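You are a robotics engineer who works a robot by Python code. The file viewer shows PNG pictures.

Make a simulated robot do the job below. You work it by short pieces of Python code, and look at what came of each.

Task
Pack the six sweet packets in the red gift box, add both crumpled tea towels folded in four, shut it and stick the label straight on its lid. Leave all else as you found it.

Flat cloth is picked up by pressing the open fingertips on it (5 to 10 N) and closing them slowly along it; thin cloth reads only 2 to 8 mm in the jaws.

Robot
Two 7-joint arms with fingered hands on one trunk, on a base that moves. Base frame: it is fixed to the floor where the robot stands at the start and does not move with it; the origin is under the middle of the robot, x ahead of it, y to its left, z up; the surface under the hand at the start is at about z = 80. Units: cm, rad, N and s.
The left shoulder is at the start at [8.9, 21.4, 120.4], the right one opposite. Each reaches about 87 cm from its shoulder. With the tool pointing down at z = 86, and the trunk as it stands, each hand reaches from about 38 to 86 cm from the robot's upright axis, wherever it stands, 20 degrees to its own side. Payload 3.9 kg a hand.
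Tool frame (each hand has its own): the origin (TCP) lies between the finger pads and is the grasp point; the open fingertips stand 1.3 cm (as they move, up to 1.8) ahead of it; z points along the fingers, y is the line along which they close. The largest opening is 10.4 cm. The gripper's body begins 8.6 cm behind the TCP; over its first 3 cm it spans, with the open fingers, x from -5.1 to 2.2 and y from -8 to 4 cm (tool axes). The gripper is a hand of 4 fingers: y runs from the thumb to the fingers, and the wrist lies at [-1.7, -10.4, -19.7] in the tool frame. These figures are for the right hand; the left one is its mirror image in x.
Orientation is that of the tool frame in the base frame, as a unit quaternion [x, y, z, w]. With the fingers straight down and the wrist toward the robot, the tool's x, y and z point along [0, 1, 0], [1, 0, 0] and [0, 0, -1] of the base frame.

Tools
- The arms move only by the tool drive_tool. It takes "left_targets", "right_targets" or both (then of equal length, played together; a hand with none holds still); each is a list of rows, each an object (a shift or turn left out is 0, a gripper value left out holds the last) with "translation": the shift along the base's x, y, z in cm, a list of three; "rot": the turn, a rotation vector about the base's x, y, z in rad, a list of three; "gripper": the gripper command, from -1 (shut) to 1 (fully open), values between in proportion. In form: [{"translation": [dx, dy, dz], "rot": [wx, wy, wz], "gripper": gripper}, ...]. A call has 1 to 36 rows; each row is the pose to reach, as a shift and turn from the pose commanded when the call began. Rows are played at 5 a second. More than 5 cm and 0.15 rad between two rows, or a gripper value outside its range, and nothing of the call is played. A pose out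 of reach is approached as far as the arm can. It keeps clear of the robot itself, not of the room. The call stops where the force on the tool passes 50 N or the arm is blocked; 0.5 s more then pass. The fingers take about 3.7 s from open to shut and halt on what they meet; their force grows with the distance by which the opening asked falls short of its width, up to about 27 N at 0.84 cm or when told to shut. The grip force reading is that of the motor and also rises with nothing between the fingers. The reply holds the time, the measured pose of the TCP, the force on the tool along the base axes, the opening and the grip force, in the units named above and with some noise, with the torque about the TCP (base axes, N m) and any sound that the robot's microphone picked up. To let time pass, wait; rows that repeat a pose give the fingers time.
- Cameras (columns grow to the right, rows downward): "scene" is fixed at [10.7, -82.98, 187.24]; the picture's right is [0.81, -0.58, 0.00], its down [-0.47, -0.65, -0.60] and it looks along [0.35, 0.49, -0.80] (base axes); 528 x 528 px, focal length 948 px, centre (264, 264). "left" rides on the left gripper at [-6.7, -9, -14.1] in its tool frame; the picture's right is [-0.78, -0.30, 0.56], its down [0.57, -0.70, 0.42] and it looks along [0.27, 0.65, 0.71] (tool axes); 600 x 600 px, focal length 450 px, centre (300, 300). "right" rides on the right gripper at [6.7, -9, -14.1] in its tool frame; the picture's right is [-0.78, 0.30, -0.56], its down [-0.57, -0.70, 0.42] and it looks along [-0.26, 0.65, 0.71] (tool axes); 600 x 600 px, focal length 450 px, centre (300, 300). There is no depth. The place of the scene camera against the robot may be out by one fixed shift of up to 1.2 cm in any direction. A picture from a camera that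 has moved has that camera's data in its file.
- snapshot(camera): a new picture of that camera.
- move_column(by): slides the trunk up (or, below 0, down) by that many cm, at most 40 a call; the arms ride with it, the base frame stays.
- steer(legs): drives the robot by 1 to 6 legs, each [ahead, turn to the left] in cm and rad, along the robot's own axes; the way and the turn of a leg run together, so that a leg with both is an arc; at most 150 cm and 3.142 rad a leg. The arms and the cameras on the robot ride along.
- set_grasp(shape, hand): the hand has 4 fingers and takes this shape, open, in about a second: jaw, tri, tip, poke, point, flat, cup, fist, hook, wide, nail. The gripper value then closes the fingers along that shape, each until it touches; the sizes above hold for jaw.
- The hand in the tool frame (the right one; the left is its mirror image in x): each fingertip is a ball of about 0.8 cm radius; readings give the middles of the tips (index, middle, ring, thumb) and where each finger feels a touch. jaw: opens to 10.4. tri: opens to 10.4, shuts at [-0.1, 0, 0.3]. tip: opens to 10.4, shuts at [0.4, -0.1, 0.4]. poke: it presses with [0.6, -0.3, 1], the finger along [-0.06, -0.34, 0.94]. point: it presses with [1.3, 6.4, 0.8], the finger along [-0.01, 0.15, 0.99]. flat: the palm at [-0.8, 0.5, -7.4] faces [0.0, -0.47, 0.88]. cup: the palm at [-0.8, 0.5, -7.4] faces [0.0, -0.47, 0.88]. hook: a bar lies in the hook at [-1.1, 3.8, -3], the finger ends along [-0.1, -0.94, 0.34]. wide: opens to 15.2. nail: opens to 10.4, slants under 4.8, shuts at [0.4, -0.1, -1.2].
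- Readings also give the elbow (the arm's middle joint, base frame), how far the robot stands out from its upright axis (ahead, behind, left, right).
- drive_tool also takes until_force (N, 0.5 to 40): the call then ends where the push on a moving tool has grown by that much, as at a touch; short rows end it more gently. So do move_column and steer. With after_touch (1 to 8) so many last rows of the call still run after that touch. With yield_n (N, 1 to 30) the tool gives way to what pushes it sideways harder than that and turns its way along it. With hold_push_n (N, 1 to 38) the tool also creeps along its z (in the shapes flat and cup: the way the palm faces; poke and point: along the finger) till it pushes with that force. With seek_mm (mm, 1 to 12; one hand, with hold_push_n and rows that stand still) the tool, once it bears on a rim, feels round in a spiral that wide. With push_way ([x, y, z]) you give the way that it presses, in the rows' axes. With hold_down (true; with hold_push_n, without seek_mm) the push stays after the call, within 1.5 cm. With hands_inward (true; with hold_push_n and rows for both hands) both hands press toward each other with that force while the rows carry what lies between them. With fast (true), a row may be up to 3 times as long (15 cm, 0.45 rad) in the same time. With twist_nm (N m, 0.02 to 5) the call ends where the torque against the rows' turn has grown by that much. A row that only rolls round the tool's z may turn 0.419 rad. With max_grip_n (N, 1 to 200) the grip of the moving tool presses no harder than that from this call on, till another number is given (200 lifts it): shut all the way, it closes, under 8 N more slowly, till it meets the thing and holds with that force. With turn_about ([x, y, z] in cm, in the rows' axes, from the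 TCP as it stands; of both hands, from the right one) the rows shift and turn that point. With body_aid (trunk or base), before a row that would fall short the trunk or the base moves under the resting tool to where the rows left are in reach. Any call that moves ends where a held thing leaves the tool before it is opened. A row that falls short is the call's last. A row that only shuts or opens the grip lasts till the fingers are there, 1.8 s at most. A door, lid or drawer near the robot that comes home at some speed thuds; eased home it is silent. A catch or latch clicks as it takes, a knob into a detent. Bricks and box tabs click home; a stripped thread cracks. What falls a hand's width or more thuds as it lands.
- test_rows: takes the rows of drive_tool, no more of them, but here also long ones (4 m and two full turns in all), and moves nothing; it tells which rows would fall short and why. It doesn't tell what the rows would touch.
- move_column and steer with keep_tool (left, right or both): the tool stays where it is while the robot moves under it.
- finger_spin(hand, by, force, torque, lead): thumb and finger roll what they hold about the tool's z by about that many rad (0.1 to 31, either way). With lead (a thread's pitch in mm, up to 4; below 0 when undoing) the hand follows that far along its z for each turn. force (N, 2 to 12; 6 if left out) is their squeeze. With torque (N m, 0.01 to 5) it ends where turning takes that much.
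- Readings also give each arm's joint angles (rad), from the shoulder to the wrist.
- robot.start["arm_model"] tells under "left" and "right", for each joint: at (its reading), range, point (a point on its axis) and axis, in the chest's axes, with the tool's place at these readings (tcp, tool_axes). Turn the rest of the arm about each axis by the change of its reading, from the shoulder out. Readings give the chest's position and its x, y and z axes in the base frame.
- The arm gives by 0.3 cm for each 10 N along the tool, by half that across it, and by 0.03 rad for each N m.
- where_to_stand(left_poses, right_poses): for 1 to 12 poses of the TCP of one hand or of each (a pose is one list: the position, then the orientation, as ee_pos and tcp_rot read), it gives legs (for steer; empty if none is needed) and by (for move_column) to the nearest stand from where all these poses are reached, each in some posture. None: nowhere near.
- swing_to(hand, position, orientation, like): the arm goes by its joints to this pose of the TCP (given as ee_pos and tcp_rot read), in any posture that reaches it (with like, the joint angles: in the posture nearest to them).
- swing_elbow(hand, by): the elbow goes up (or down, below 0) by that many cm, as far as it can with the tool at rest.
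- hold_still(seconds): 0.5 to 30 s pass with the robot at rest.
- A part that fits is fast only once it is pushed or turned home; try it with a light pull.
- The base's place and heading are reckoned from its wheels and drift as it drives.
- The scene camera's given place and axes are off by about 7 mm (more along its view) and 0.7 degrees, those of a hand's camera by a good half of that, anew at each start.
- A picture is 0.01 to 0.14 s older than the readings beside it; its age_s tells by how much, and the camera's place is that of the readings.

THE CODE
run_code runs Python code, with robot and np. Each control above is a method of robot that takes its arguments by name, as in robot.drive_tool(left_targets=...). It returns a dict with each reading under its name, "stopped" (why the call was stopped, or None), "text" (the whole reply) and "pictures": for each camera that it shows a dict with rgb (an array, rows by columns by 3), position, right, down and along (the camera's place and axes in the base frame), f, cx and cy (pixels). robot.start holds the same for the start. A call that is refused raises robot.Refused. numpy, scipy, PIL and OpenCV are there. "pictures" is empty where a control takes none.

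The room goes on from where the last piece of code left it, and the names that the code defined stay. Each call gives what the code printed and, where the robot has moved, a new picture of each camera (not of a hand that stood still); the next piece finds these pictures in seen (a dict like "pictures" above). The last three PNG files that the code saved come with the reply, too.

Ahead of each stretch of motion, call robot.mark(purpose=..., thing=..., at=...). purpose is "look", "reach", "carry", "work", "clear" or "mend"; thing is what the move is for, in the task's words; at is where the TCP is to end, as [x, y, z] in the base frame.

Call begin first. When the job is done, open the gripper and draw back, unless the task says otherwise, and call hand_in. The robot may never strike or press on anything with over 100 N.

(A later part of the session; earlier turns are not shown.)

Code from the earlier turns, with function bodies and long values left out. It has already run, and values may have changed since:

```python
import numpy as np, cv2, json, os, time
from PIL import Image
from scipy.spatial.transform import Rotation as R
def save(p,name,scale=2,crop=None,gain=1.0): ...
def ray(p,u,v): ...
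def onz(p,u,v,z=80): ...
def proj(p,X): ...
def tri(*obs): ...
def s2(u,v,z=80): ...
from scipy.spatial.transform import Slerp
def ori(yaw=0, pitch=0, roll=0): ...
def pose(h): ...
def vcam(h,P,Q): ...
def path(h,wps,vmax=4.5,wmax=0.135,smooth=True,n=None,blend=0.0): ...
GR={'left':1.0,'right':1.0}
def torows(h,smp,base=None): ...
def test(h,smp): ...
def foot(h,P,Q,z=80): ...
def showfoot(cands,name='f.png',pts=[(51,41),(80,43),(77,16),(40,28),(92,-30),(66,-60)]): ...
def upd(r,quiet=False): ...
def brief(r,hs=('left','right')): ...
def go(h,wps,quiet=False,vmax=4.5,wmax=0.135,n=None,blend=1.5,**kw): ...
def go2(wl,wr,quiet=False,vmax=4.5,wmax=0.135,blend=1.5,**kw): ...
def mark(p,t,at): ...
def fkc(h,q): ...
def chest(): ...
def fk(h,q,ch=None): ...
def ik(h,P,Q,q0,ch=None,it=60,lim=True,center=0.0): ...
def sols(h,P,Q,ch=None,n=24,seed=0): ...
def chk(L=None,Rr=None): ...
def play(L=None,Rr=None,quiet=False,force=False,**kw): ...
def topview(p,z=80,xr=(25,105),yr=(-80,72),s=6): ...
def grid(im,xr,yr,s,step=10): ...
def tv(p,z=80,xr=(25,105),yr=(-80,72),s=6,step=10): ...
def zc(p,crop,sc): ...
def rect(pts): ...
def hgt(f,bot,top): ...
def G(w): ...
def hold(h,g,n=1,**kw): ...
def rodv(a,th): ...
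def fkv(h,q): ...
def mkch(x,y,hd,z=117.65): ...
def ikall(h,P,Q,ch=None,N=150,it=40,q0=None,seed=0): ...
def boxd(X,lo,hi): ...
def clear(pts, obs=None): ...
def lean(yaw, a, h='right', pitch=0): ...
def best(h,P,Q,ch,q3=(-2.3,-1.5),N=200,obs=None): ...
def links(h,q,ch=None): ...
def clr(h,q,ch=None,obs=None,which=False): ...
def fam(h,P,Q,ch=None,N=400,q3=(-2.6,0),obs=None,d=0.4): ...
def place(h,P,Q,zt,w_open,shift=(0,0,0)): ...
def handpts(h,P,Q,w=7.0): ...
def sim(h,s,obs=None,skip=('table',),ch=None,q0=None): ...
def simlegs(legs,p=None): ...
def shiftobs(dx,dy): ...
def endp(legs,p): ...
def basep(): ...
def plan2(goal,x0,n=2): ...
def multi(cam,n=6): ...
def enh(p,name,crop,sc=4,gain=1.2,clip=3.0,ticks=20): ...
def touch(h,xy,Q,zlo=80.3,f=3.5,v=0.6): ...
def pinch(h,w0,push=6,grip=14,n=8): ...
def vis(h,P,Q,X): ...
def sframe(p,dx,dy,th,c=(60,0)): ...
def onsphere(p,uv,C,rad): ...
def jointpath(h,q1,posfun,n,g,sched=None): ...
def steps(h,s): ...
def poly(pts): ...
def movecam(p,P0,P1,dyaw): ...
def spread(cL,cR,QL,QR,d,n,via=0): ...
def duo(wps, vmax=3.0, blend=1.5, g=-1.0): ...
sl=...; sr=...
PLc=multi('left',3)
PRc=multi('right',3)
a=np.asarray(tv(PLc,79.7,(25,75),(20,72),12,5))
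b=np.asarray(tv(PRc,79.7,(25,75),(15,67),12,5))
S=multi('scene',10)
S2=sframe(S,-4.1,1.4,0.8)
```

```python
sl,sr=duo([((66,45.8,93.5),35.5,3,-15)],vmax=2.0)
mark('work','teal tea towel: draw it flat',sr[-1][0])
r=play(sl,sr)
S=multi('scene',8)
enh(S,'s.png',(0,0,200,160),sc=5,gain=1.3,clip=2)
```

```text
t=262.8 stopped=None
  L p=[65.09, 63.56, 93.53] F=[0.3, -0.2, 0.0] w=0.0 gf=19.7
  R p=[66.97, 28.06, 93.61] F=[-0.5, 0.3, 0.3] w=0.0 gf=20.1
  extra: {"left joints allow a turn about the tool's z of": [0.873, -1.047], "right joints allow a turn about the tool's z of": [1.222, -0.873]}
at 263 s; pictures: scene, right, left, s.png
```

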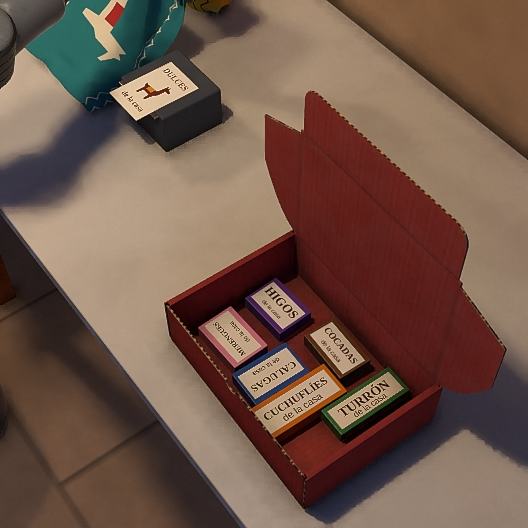

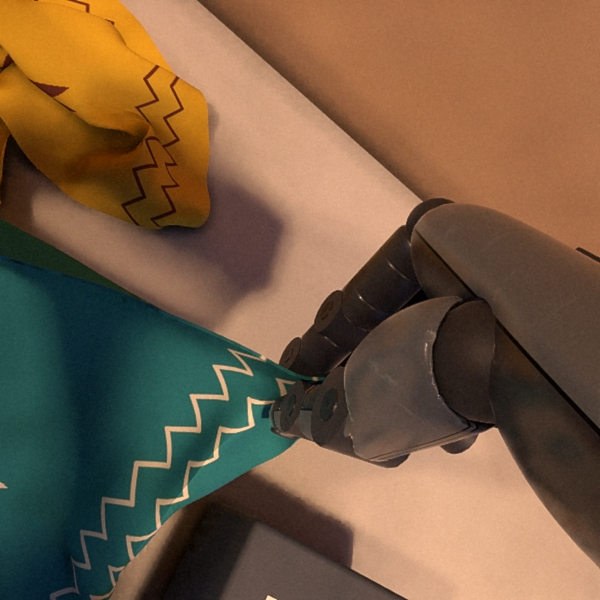

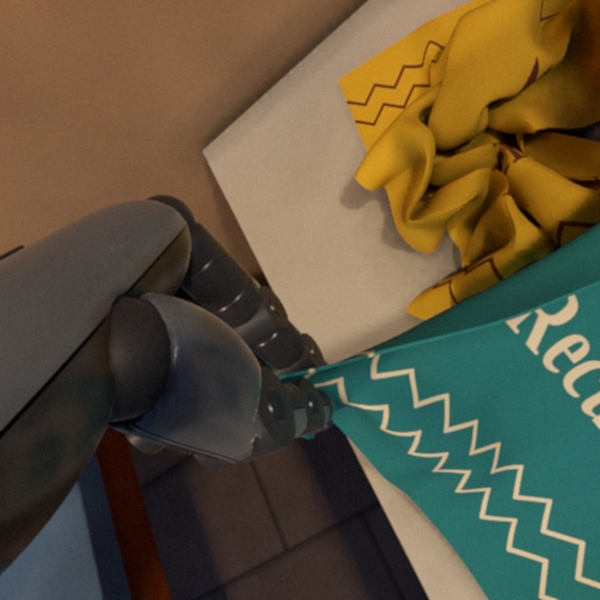

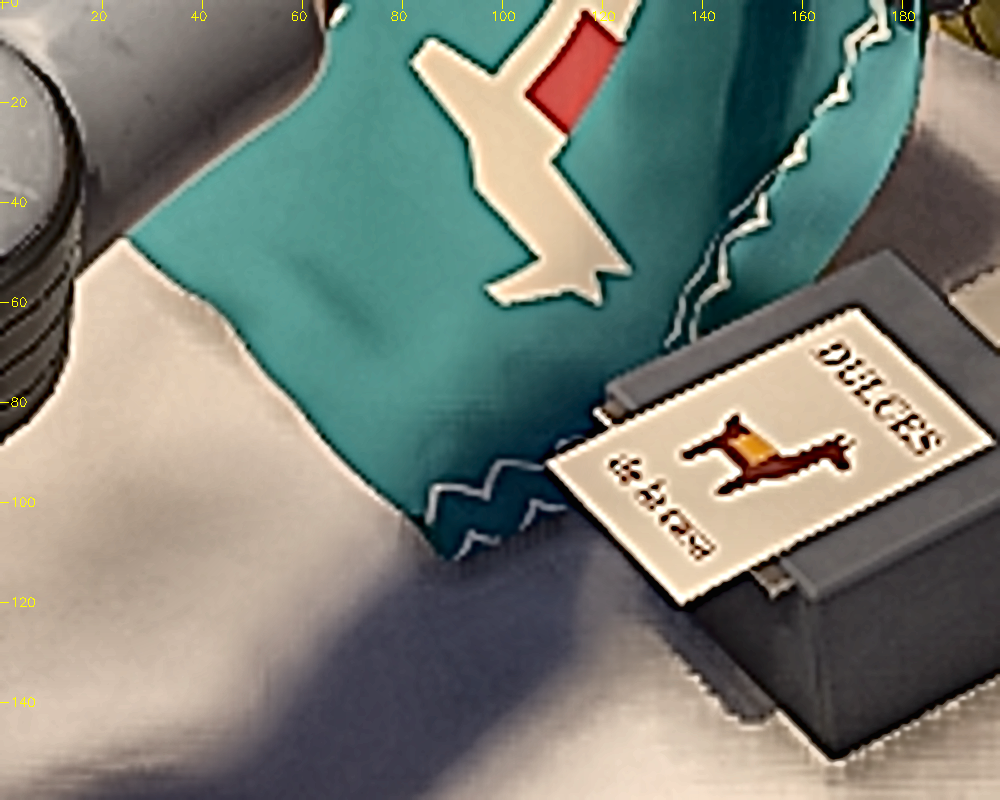

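```python
S=multi('scene',16)
enh(S,'s.png',(60,70,130,130),sc=14,gain=1.8,clip=0,ticks=10)
S2=sframe(S,-4.1,1.4,0.8)
Image.fromarray(np.asarray(tv(S2,80,(35,70),(15,60),22,5))).save('t.png')
for uv in [(89,111.5),(70,93),(44,63),(25,47)]: print(onz(S2,*uv,80).round(1))
```

```text
[48.  25.1 80. ]
[47.5 30.7 80. ]
[47.4 39.7 80. ]
[46.6 45.2 80. ]
at 263 s; pictures: s.png, t.png
```

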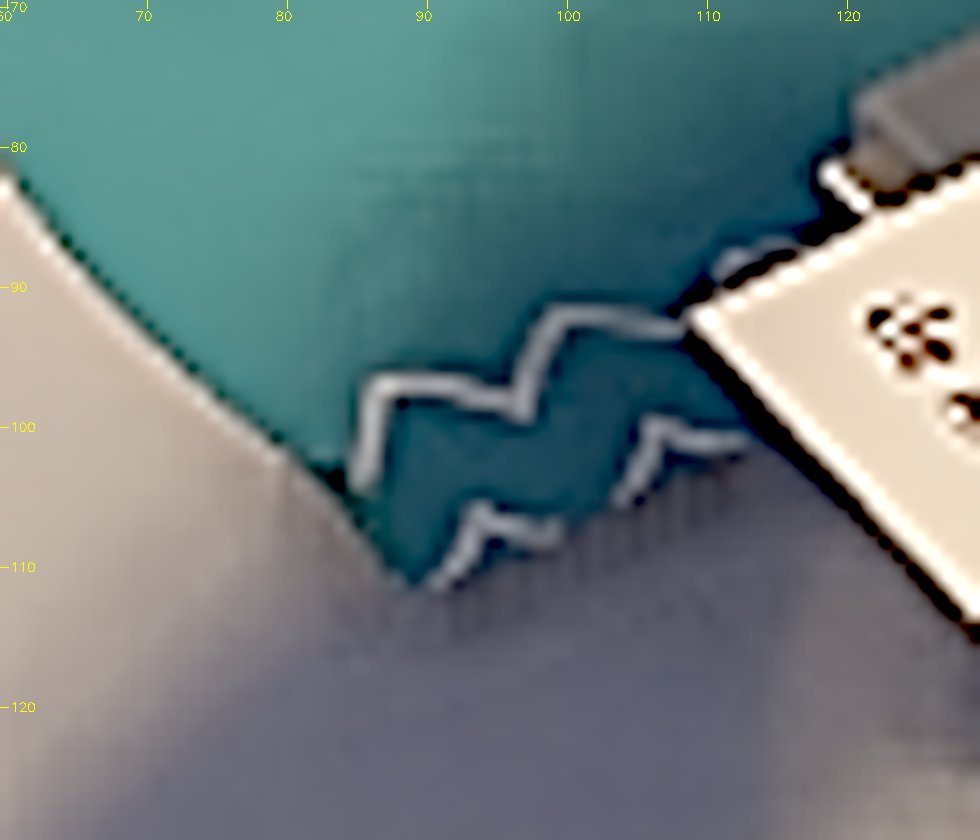

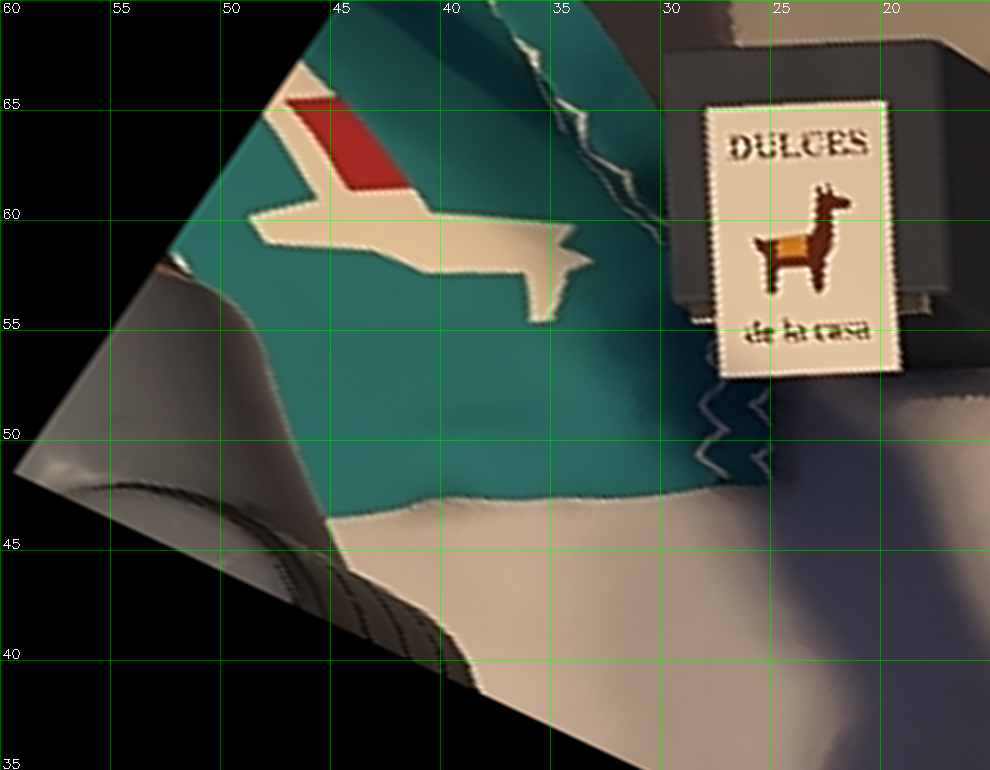

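```python
sl,sr=duo([((66.5,51,93.5),35.5,3,-15)],vmax=2.0)
mark('work','teal tea towel: roll the curled hem out',sr[-1][0])
r=play(sl,sr)
S=multi('scene',8)
S2=sframe(S,-4.1,1.4,0.8)
Image.fromarray(np.asarray(tv(S2,80,(35,70),(15,60),22,5))).save('t.png')
```

```text
t=264.8 stopped=None
  L p=[65.51, 68.72, 93.56] F=[0.3, -0.4, -0.3] w=0.0 gf=19.9
  R p=[67.32, 33.22, 93.49] F=[-0.6, 0.3, 0.1] w=0.0 gf=19.6
  extra: {"left joints allow a turn about the tool's z of": [0.873, -1.047], "right joints allow a turn about the tool's z of": [1.047, -0.873]}
at 265 s; pictures: scene, right, left, t.png
```

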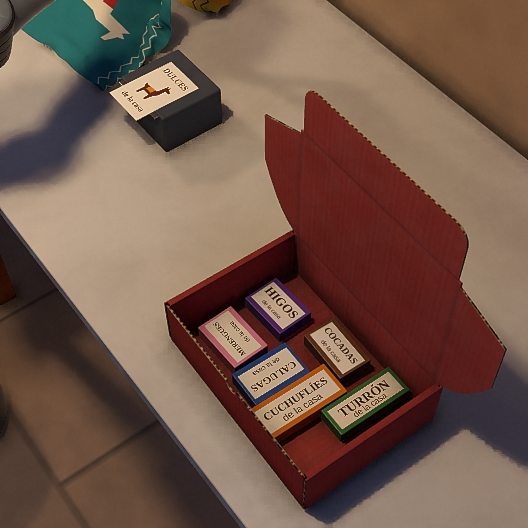

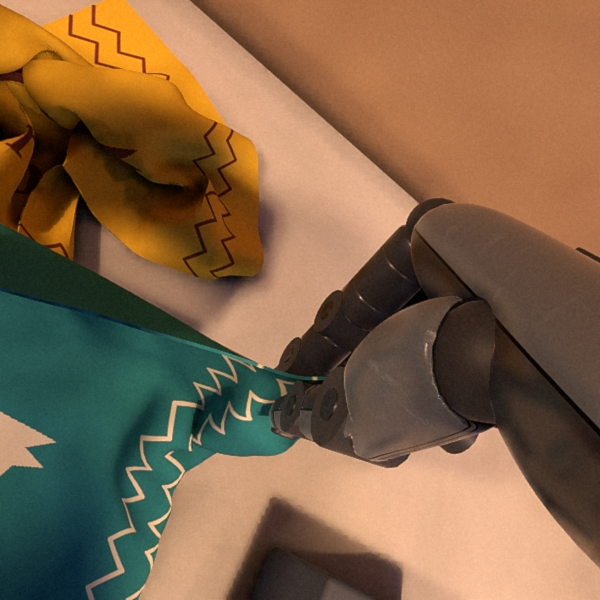

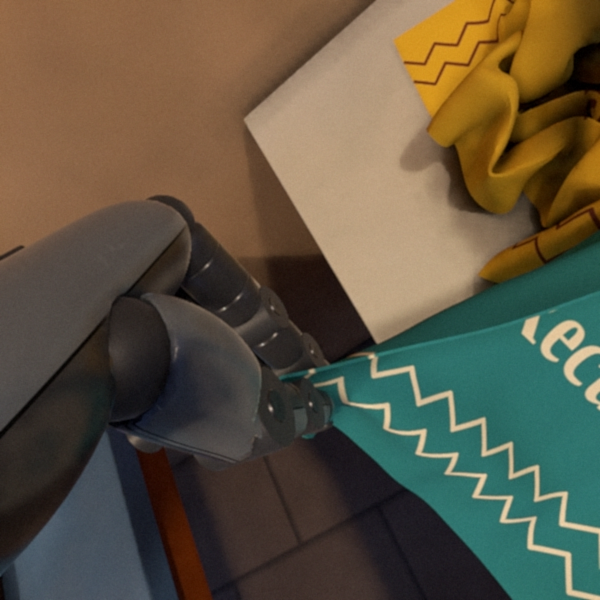

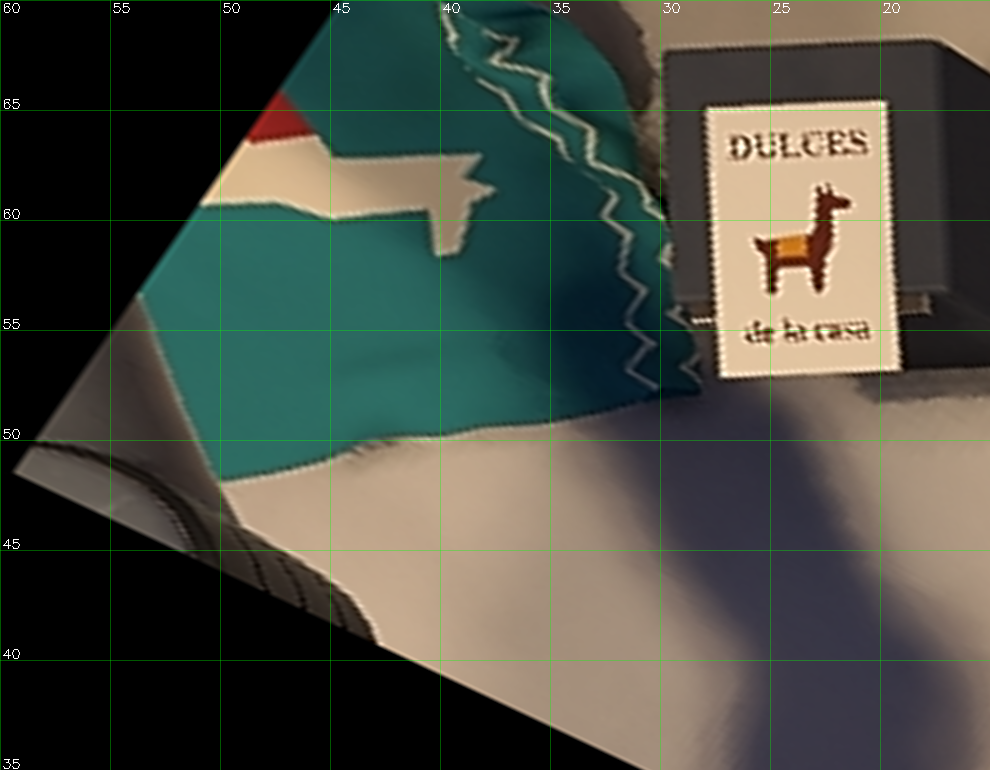

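```python
sl,sr=duo([((64,48,102),35.5,3,-15),((61.5,45.7,113),35.5,3,-15)],vmax=3.0)
mark('mend','teal tea towel: lift it to free the curled hem',sr[-1][0])
r=play(sl,sr)
S=multi('scene',6)
enh(S,'s.png',(0,0,240,160),sc=4,gain=1.3,clip=2)
```

```text
t=267.2 stopped=None
  L p=[60.67, 63.39, 112.99] F=[0.6, -0.3, -0.3] w=0.0 gf=20.5
  R p=[62.46, 27.95, 112.98] F=[-0.5, 0.4, 0.2] w=0.0 gf=20.1
  extra: {"left joints allow a turn about the tool's z of": [1.222, -1.396], "right joints allow a turn about the tool's z of": [1.571, -1.222]}
at 268 s; pictures: scene, right, left, s.png
```

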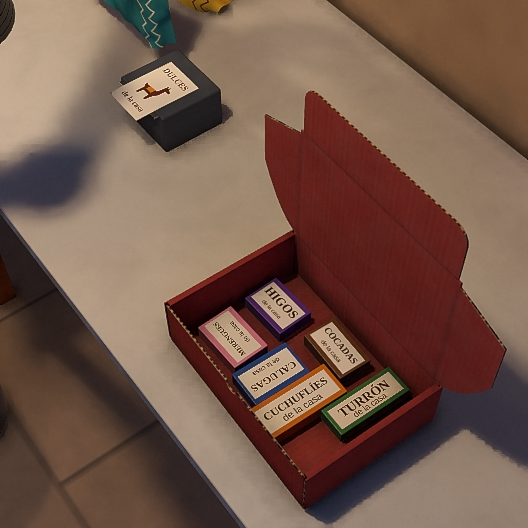

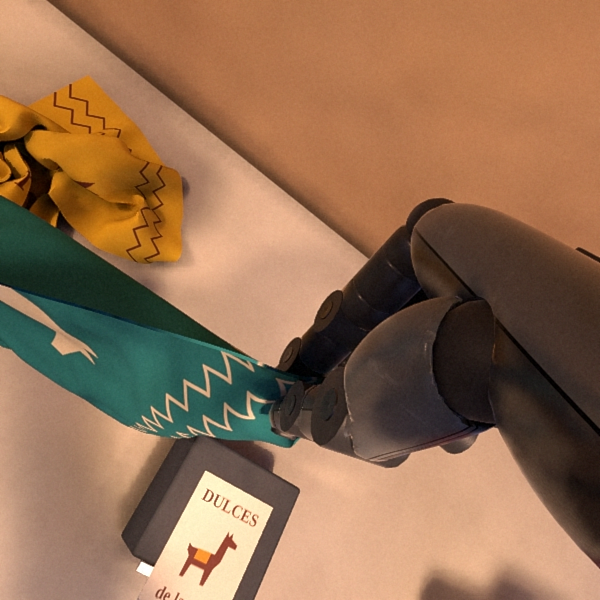

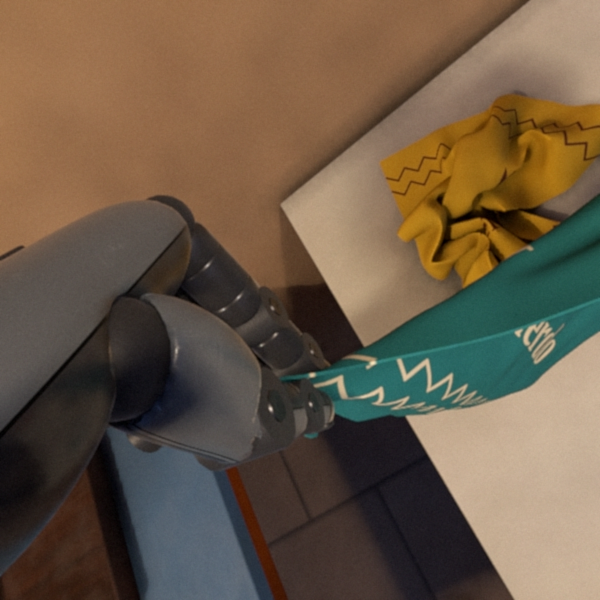

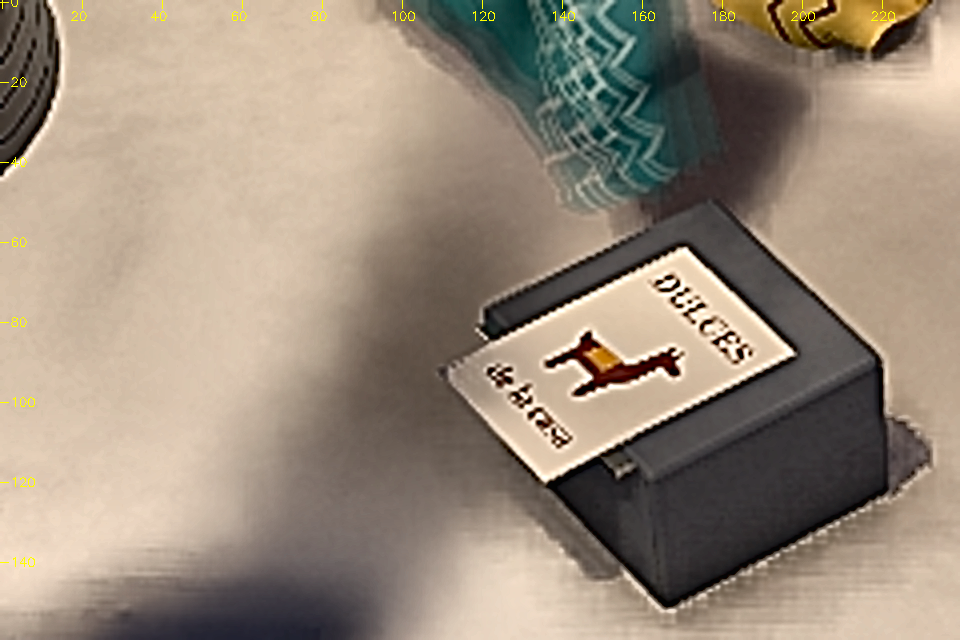

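```python
sl,sr=duo([((61,45.7,110.5),35.5,3,-15),((57,45.5,107),35.5,3,-15),((47,45,100),35.5,3,-15),((34.5,44.3,93.5),35.5,3,-15)],vmax=2.2,blend=1.0)
print(chk(sl,sr)[1][:300]);sim('left',sl);sim('right',sr)
mark('work','teal tea towel: lay its lower half on the table',sr[-1][0])
r=play(sl,sr)
PLc=multi('left',3);PRc=multi('right',3);S=multi('scene',3)
a=np.asarray(tv(PLc,79.7,(25,75),(20,72),12,5));b=np.asarray(tv(PRc,79.7,(25,75),(15,67),12,5))
Image.fromarray(np.hstack([a,b])).save('t.png')
```

```text
every row is in reach
left fingertips at the last pose, as now bent (base frame): [[33.8, 61.3, 93.0], [33.2, 63.1, 93.3], [34.5, 65.1, 99.8], [32.9, 62.0, 93.3]]
right fingertips at the last pose, as now bent (base frame): [[35.6, 27.3, 93.1], [35.5, 25.5, 93.1], [36.8, 23.6, 99.8], [34.7, 26.4, 93
sim: n=17 ikfail=3 arm 28.3 (table4 row 13) hand 28.2 (wall row 0) qend=[ 1.98  1.4  -2.11  2.48  1.18 -0.97  1.55]
sim: n=17 ikfail=3 arm 24.0 (holder4 row 13) hand 10.7 (holder row 11) qend=[ 0.45  1.31 -0.5   2.45  1.04 -1.51  1.1 ]
t=276.2 stopped=None
  L p=[33.48, 62.05, 93.5] F=[-0.1, -0.3, -0.3] w=0.0 gf=19.9
  R p=[35.41, 26.57, 93.54] F=[0.1, 0.6, 0.0] w=0.0 gf=19.6
  extra: {"left joints allow a turn about the tool's z of": [4.363, 0.0], "right joints allow a turn about the tool's z of": [0.0, -4.189]}
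at 277 s; pictures: scene, right, left, t.png
```

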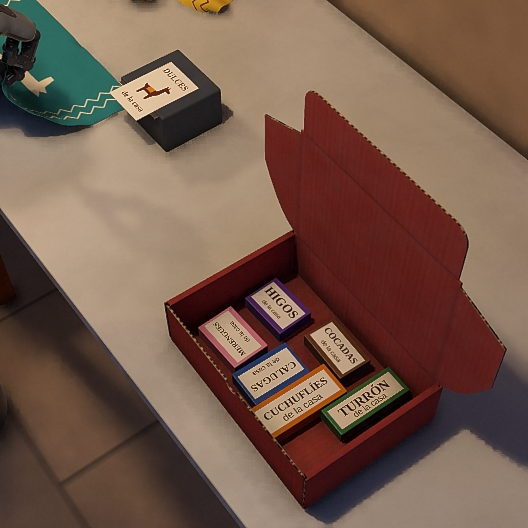

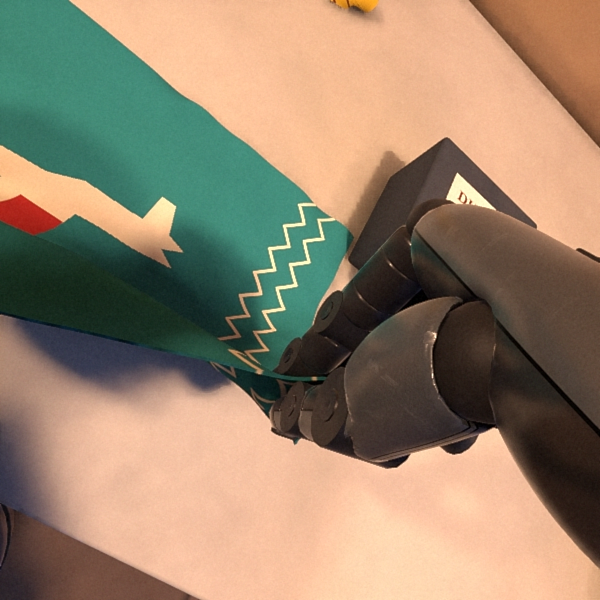

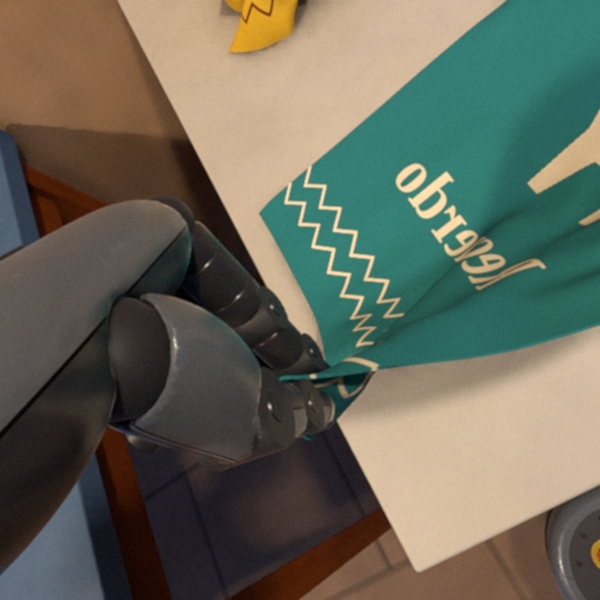

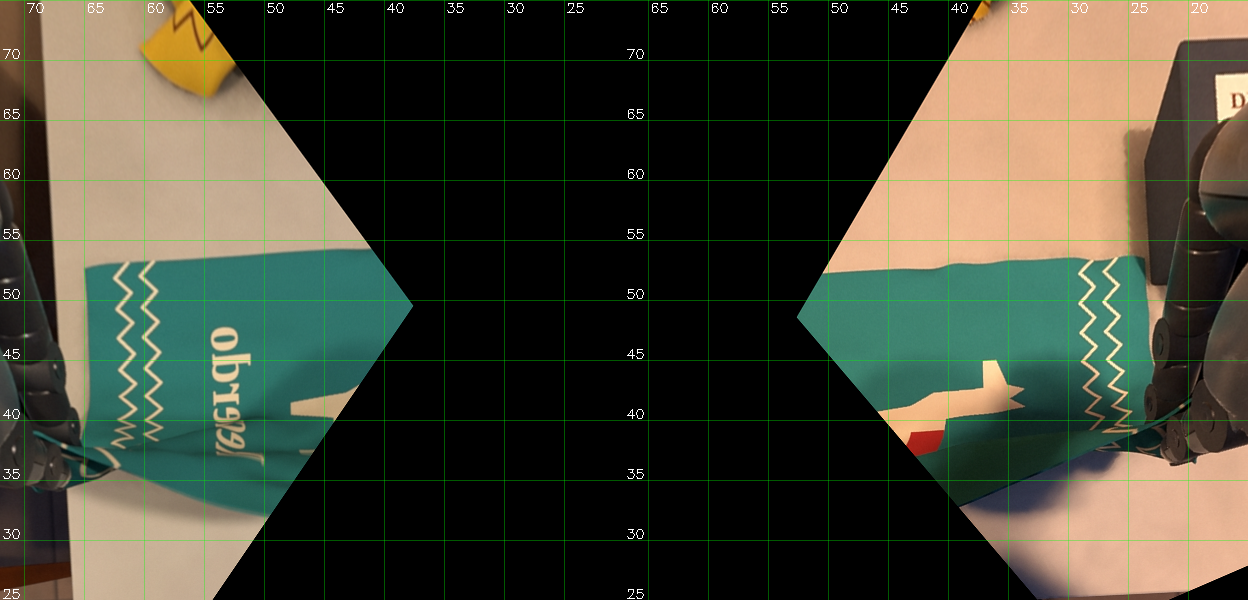

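```python
sl,sr=duo([((39.5,44.3,92.2),35.9,2.3,-22),((45,44.35,89),36.2,2,-30)],vmax=2.2,blend=1.0)
print(chk(sl,sr)[1][:200]);sim('left',sl);sim('right',sr)
mark('work','teal tea towel: first fold',(51,26.2,82.3))
r=play(sl,sr)
PLc=multi('left',3);PRc=multi('right',3)
a=np.asarray(tv(PLc,79.7,(25,75),(20,72),12,5));b=np.asarray(tv(PRc,79.7,(25,75),(15,67),12,5))
Image.fromarray(np.hstack([a,b])).save('t.png')
```

```text
every row is in reach
left fingertips at the last pose, as now bent (base frame): [[44.6, 61.7, 88.4], [44.1, 63.5, 88.9], [47.0, 65.5, 94.8], [43.7, 62.4, 89.0]]
right fingertips at the last pose, as
sim: n=7 ikfail=0 arm 17.0 (table1 row 6) hand 35.6 (holder row 6) qend=[ 0.54  0.53 -0.5   1.9   0.71 -1.93  0.79]
sim: n=7 ikfail=5 arm 11.9 (table0 row 5) hand 2.0 (holder row 6) qend=[ 0.41  0.51 -0.29  1.93  0.63 -1.99  0.6 ]
t=278.5 stopped=None
  L p=[44.37, 62.38, 88.95] F=[0.5, -0.3, -0.2] w=0.0 gf=20.3
  R p=[45.66, 26.31, 89.03] F=[-0.7, 0.5, 0.4] w=0.0 gf=20.0
  extra: {"left joints allow a turn about the tool's z of": [2.269, -2.269], "right joints allow a turn about the tool's z of": [2.443, -2.269]}
at 279 s; pictures: scene, right, left, t.png
```

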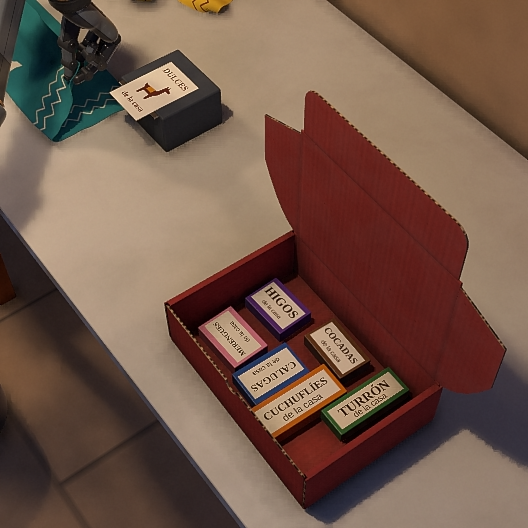

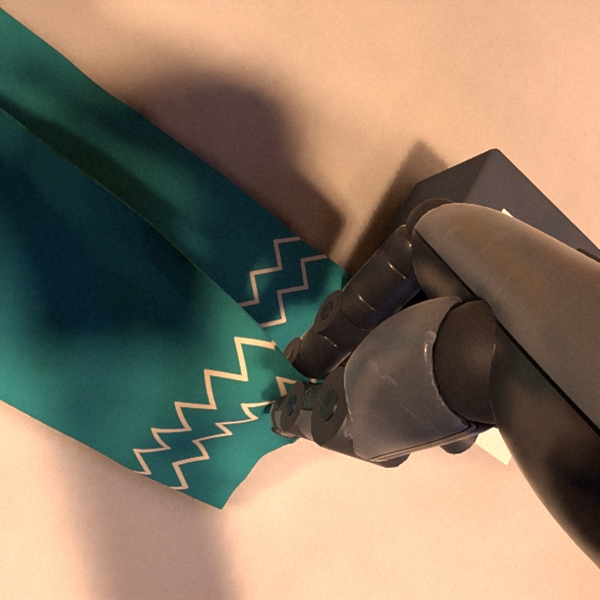

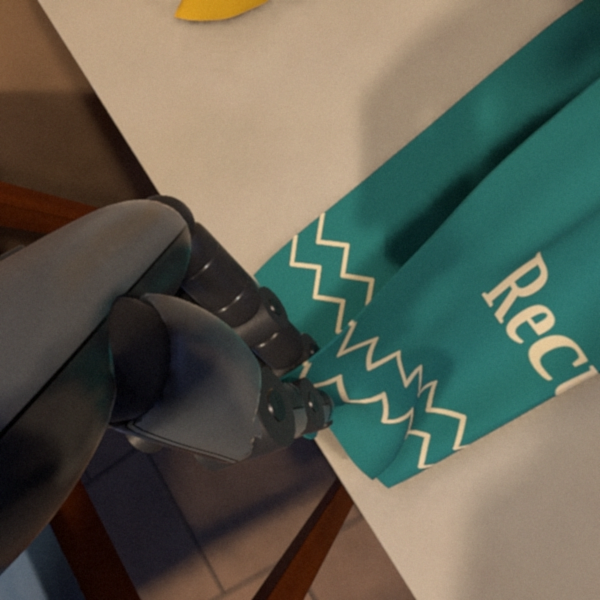

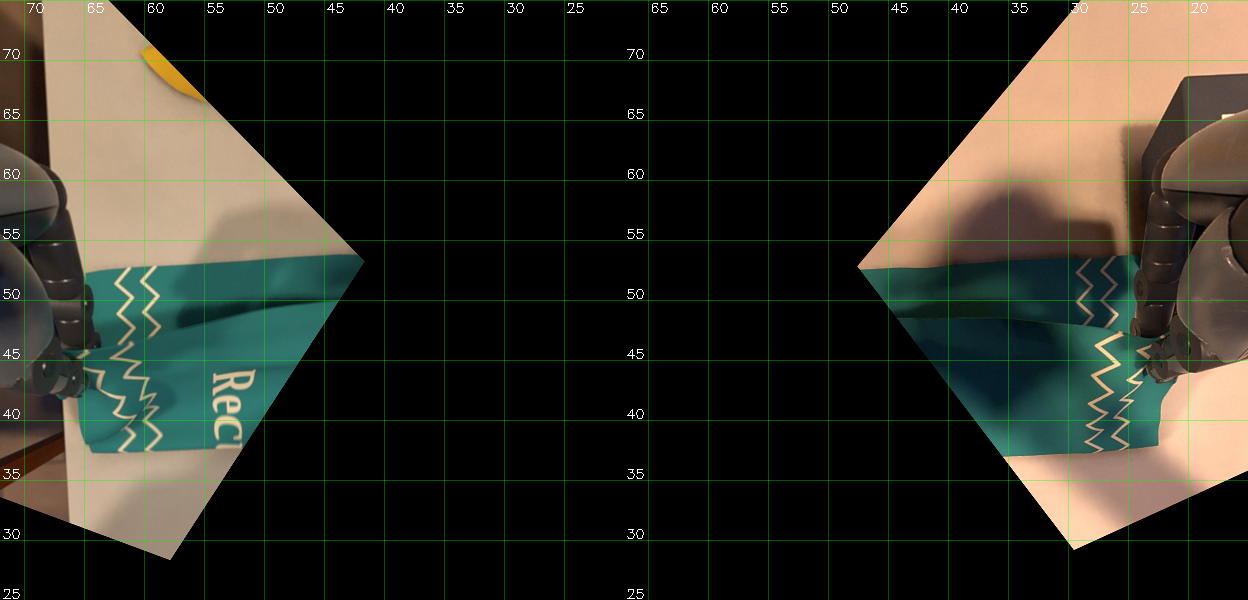

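```python
OBS2={'holder':((51.0,10,79),(63,23.7,87.0)),'label':((47.5,12,86),(60,21.3,87.2)),'table':((24,-74,70),(98,67,80))}
for pt in (-10,-15,-20,-25,-30):
  for rl in (0,-15,-25):
    Q=ori(2,pt,rl);o=[]
    for w in (0,3):
        X,rad=handpts('right',np.array([51.0,26.2,82.2]),Q,w)
        o.append({k:round(float((boxd(X,*v)-rad).min()),1) for k,v in OBS2.items()})
    print(pt,rl,o)
enh(PRc,'a.png',(150,150,520,520),sc=3,gain=1.6,clip=2)
```

```text
-10 0 [{'holder': -1.1, 'label': 0.8, 'table': 0.9}, {'holder': -1.1, 'label': 1.0, 'table': 0.6}]
-10 -15 [{'holder': -1.1, 'label': 1.3, 'table': 0.6}, {'holder': -1.1, 'label': 1.4, 'table': 0.3}]
-10 -25 [{'holder': -0.4, 'label': 2.0, 'table': 0.4}, {'holder': -0.3, 'label': 2.1, 'table': 0.2}]
-15 0 [{'holder': -1.1, 'label': 1.0, 'table': 0.8}, {'holder': -1.1, 'label': 1.3, 'table': 0.4}]
-15 -15 [{'holder': -1.1, 'label': 1.4, 'table': 0.5}, {'holder': -1.0, 'label': 1.6, 'table': 0.2}]
-15 -25 [{'holder': -0.4, 'label': 2.1, 'table': 0.4}, {'holder': -0.3, 'label': 2.2, 'table': 0.0}]
-20 0 [{'holder': -1.1, 'label': 1.0, 'table': 0.8}, {'holder': -1.1, 'label': 1.0, 'table': 0.2}]
-20 -15 [{'holder': -1.1, 'label': 1.6, 'table': 0.5}, {'holder': -1.0, 'label': 1.9, 'table': -0.0}]
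-20 -25 [{'holder': -0.3, 'label': 2.1, 'table': 0.3}, {'holder': -0.3, 'label': 2.3, 'table': -0.2}]
-25 0 [{'holder': -1.1, 'label': 0.7, 'table': 0.7}, {'holder': -1.1, 'label': 0.7, 'table': 0.1}]
-25 -15 [{'holder': -1.1, 'label': 1.8, 'table': 0.5}, {'holder': -1.0, 'label': 2.2, 'table': -0.2}]
-25 -25 [{'holder': -0.3, 'label': 2.3, 'table': 0.3}, {'holder': -0.3, 'label': 2.6, 'table': -0.3}]
-30 0 [{'holder': -1.1, 'label': 0.4, 'table': 0.7}, {'holder': -1.1, 'label': 0.4, 'table': -0.1}]
-30 -15 [{'holder': -1.1, 'label': 2.0, 'table': 0.4}, {'holder': -1.0, 'label': 2.6, 'table': -0.3}]
-30 -25 [{'holder': -0.3, 'label': 2.5, 'table': 0.3}, {'holder': -0.3, 'label': 2.9, 'table': -0.5}]
at 279 s; pictures: a.png
```

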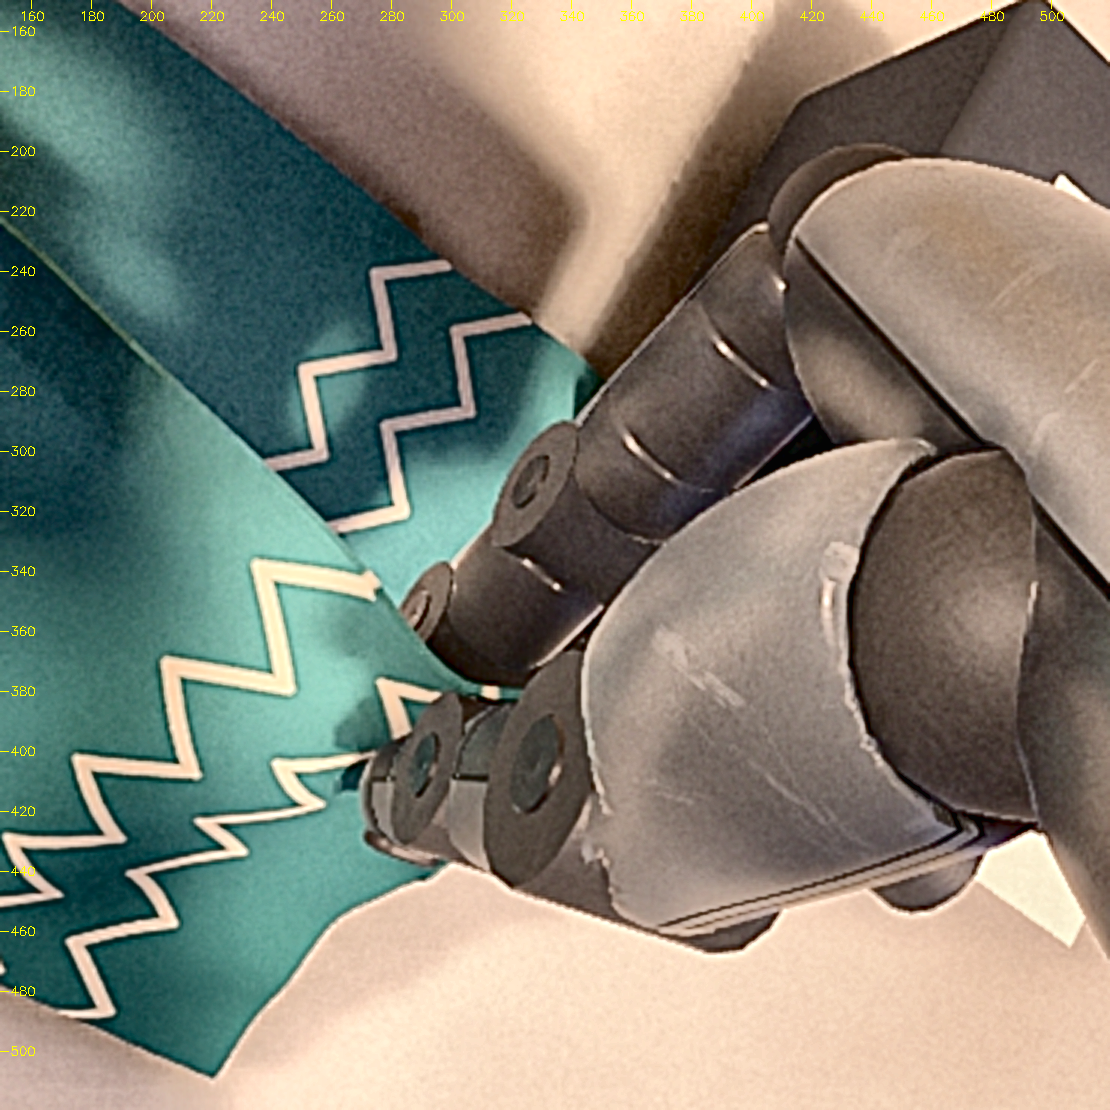

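```python
QL=ori(2,-25,0);QR=ori(2,-15,-30)
wl=[((48.2,62.4,85.6),ori(2,-27,0)),((49.7,62.5,82.3),QL)]
wr=[((49.0,26.4,86.2),ori(2,-20,-24)),((50.6,26.4,83.0),QR)]
n=7
sl=path('left',wl,2,0.1,n=n,blend=0.7);sr=path('right',wr,2,0.1,n=n,blend=0.7)
print(chk(sl,sr)[1])
for p,Q,g in sr:
    X=p+Q.apply([[-3.4,2.5,-4.2],[-3,-0.5,-6.4],[-3.6,3.3,-8.5],[-1.1,3.3,-3.2],[-1.1,0.8,0.4]])
    print(p.round(1),{k:round(float((boxd(X,*v)-1.1).min()),1) for k,v in OBS2.items()})
```

```text
every row is in reach
left fingertips at the last pose, as now bent (base frame): [[49.9, 61.8, 81.8], [49.4, 63.6, 82.1], [51.8, 65.6, 88.3], [49.1, 62.5, 82.3]]
right fingertips at the last pose, as now bent (base frame): [[50.7, 26.7, 82.2], [50.8, 25.2, 83.1], [51.9, 27.0, 89.9], [50.0, 26.1, 82.9]]
[46.1 26.3 88.7] {'holder': 2.4, 'label': 3.0, 'table': 6.9}
[46.9 26.3 88. ] {'holder': 2.2, 'label': 2.8, 'table': 6.4}
[47.6 26.4 87.3] {'holder': 1.9, 'label': 2.8, 'table': 5.8}
[48.4 26.4 86.7] {'holder': 1.3, 'label': 2.8, 'table': 5.3}
[49.3 26.4 85.6] {'holder': 0.7, 'label': 2.9, 'table': 4.3}
[50.2 26.4 83.8] {'holder': 0.5, 'label': 3.3, 'table': 2.7}
[50.6 26.4 83. ] {'holder': 0.5, 'label': 3.3, 'table': 1.9}
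at 279 s; pictures: scene
```

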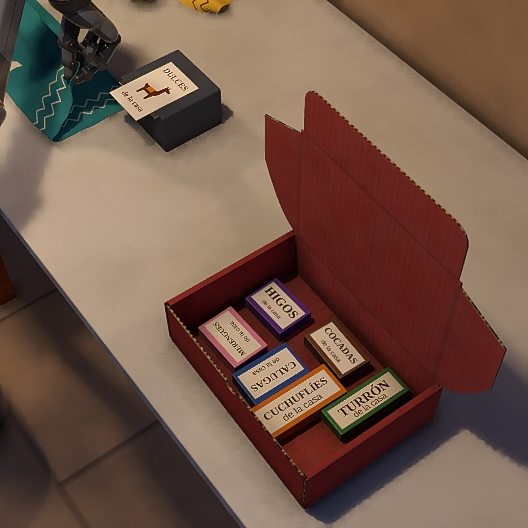

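```python
mark('work','teal tea towel: first fold',sr[-1][0])
r=play(sl,sr,until_force=4)
PLc=multi('left',3);PRc=multi('right',3)
a=np.asarray(tv(PLc,79.9,(30,65),(35,72),16,5));b=np.asarray(tv(PRc,79.9,(30,65),(15,52),16,5))
Image.fromarray(np.hstack([a,b])).save('t.png')
```

```text
t=283.5 stopped=None
  L p=[49.68, 62.58, 82.31] F=[0.5, -0.3, -0.1] w=0.0 gf=19.2
  R p=[50.56, 26.46, 82.95] F=[-0.5, 0.3, 0.2] w=0.0 gf=19.7
  extra: {"left joints allow a turn about the tool's z of": [1.92, -1.92], "right joints allow a turn about the tool's z of": [0.698, -2.443]}
at 283 s; pictures: scene, right, left, t.png
```

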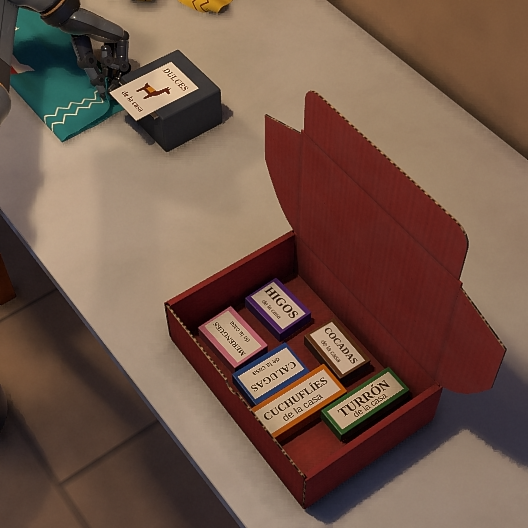

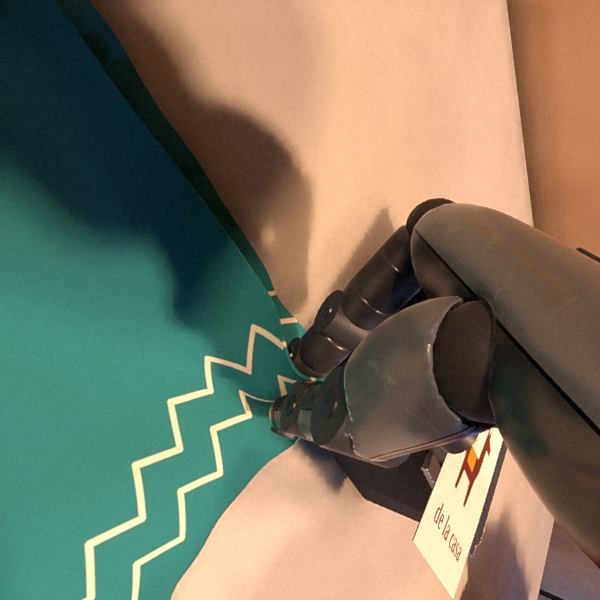

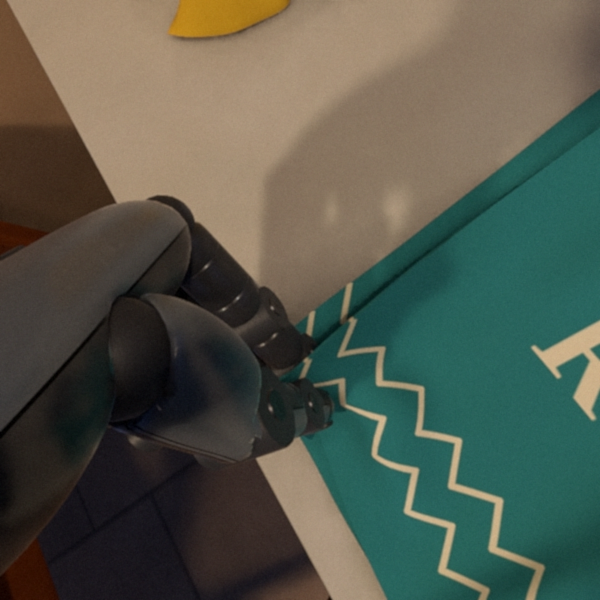

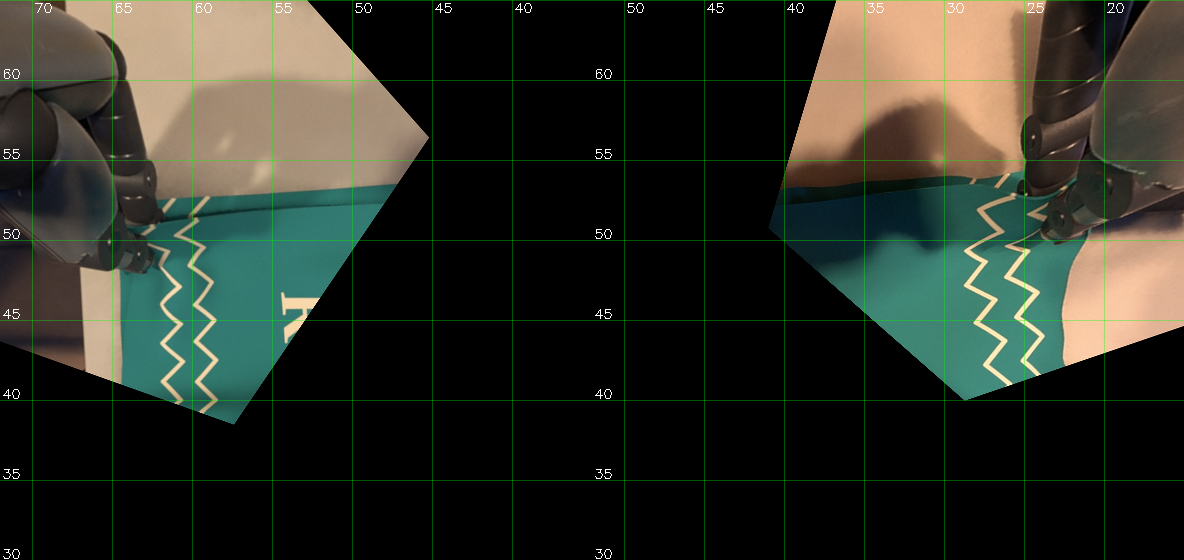

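```python
PL,QL=pose('left');PR,QR=pose('right')
a=np.array([0.7,0,0.1]);b=np.array([0.7,0.3,0.1])
mark('clear','teal tea towel: let go of the first fold',PR+[0,3,9])
sl=[(PL+a,QL,-1),(PL+a,QL,G(3.2))];sr=[(PR+b,QR,-1),(PR+b,QR,G(3.2))]
r=play(sl,sr,quiet=True)
sl=path('left',[(PL+[1.5,0.8,2.5],QL,G(4)),(PL+[0,0,9],ori(-5,-15,0),G(5))],2.5,0.1,n=6,blend=0.7)
sr=path('right',[(PR+[1.2,0.7,2.5],QR,G(4)),(PR+[-1,1.5,9],ori(2,-12,-18),G(5))],2.5,0.1,n=6,blend=0.7)
r=play(sl,sr)
PLc=multi('left',3);PRc=multi('right',3)
a=np.asarray(tv(PLc,79.9,(30,65),(35,72),16,5));b=np.asarray(tv(PRc,79.9,(30,65),(15,52),16,5))
Image.fromarray(np.hstack([a,b])).save('t.png')
```

```text
t=287.5 stopped=None
  L p=[49.7, 62.61, 91.12] F=[0.6, -0.1, -0.3] w=4.93 gf=0.1
  R p=[49.6, 27.97, 91.96] F=[-0.2, 0.3, -0.1] w=4.93 gf=0.0
  extra: {"left joints allow a turn about the tool's z of": [2.443, -2.618], "right joints allow a turn about the tool's z of": [2.269, -3.665]}
at 288 s; pictures: scene, right, left, t.png
```

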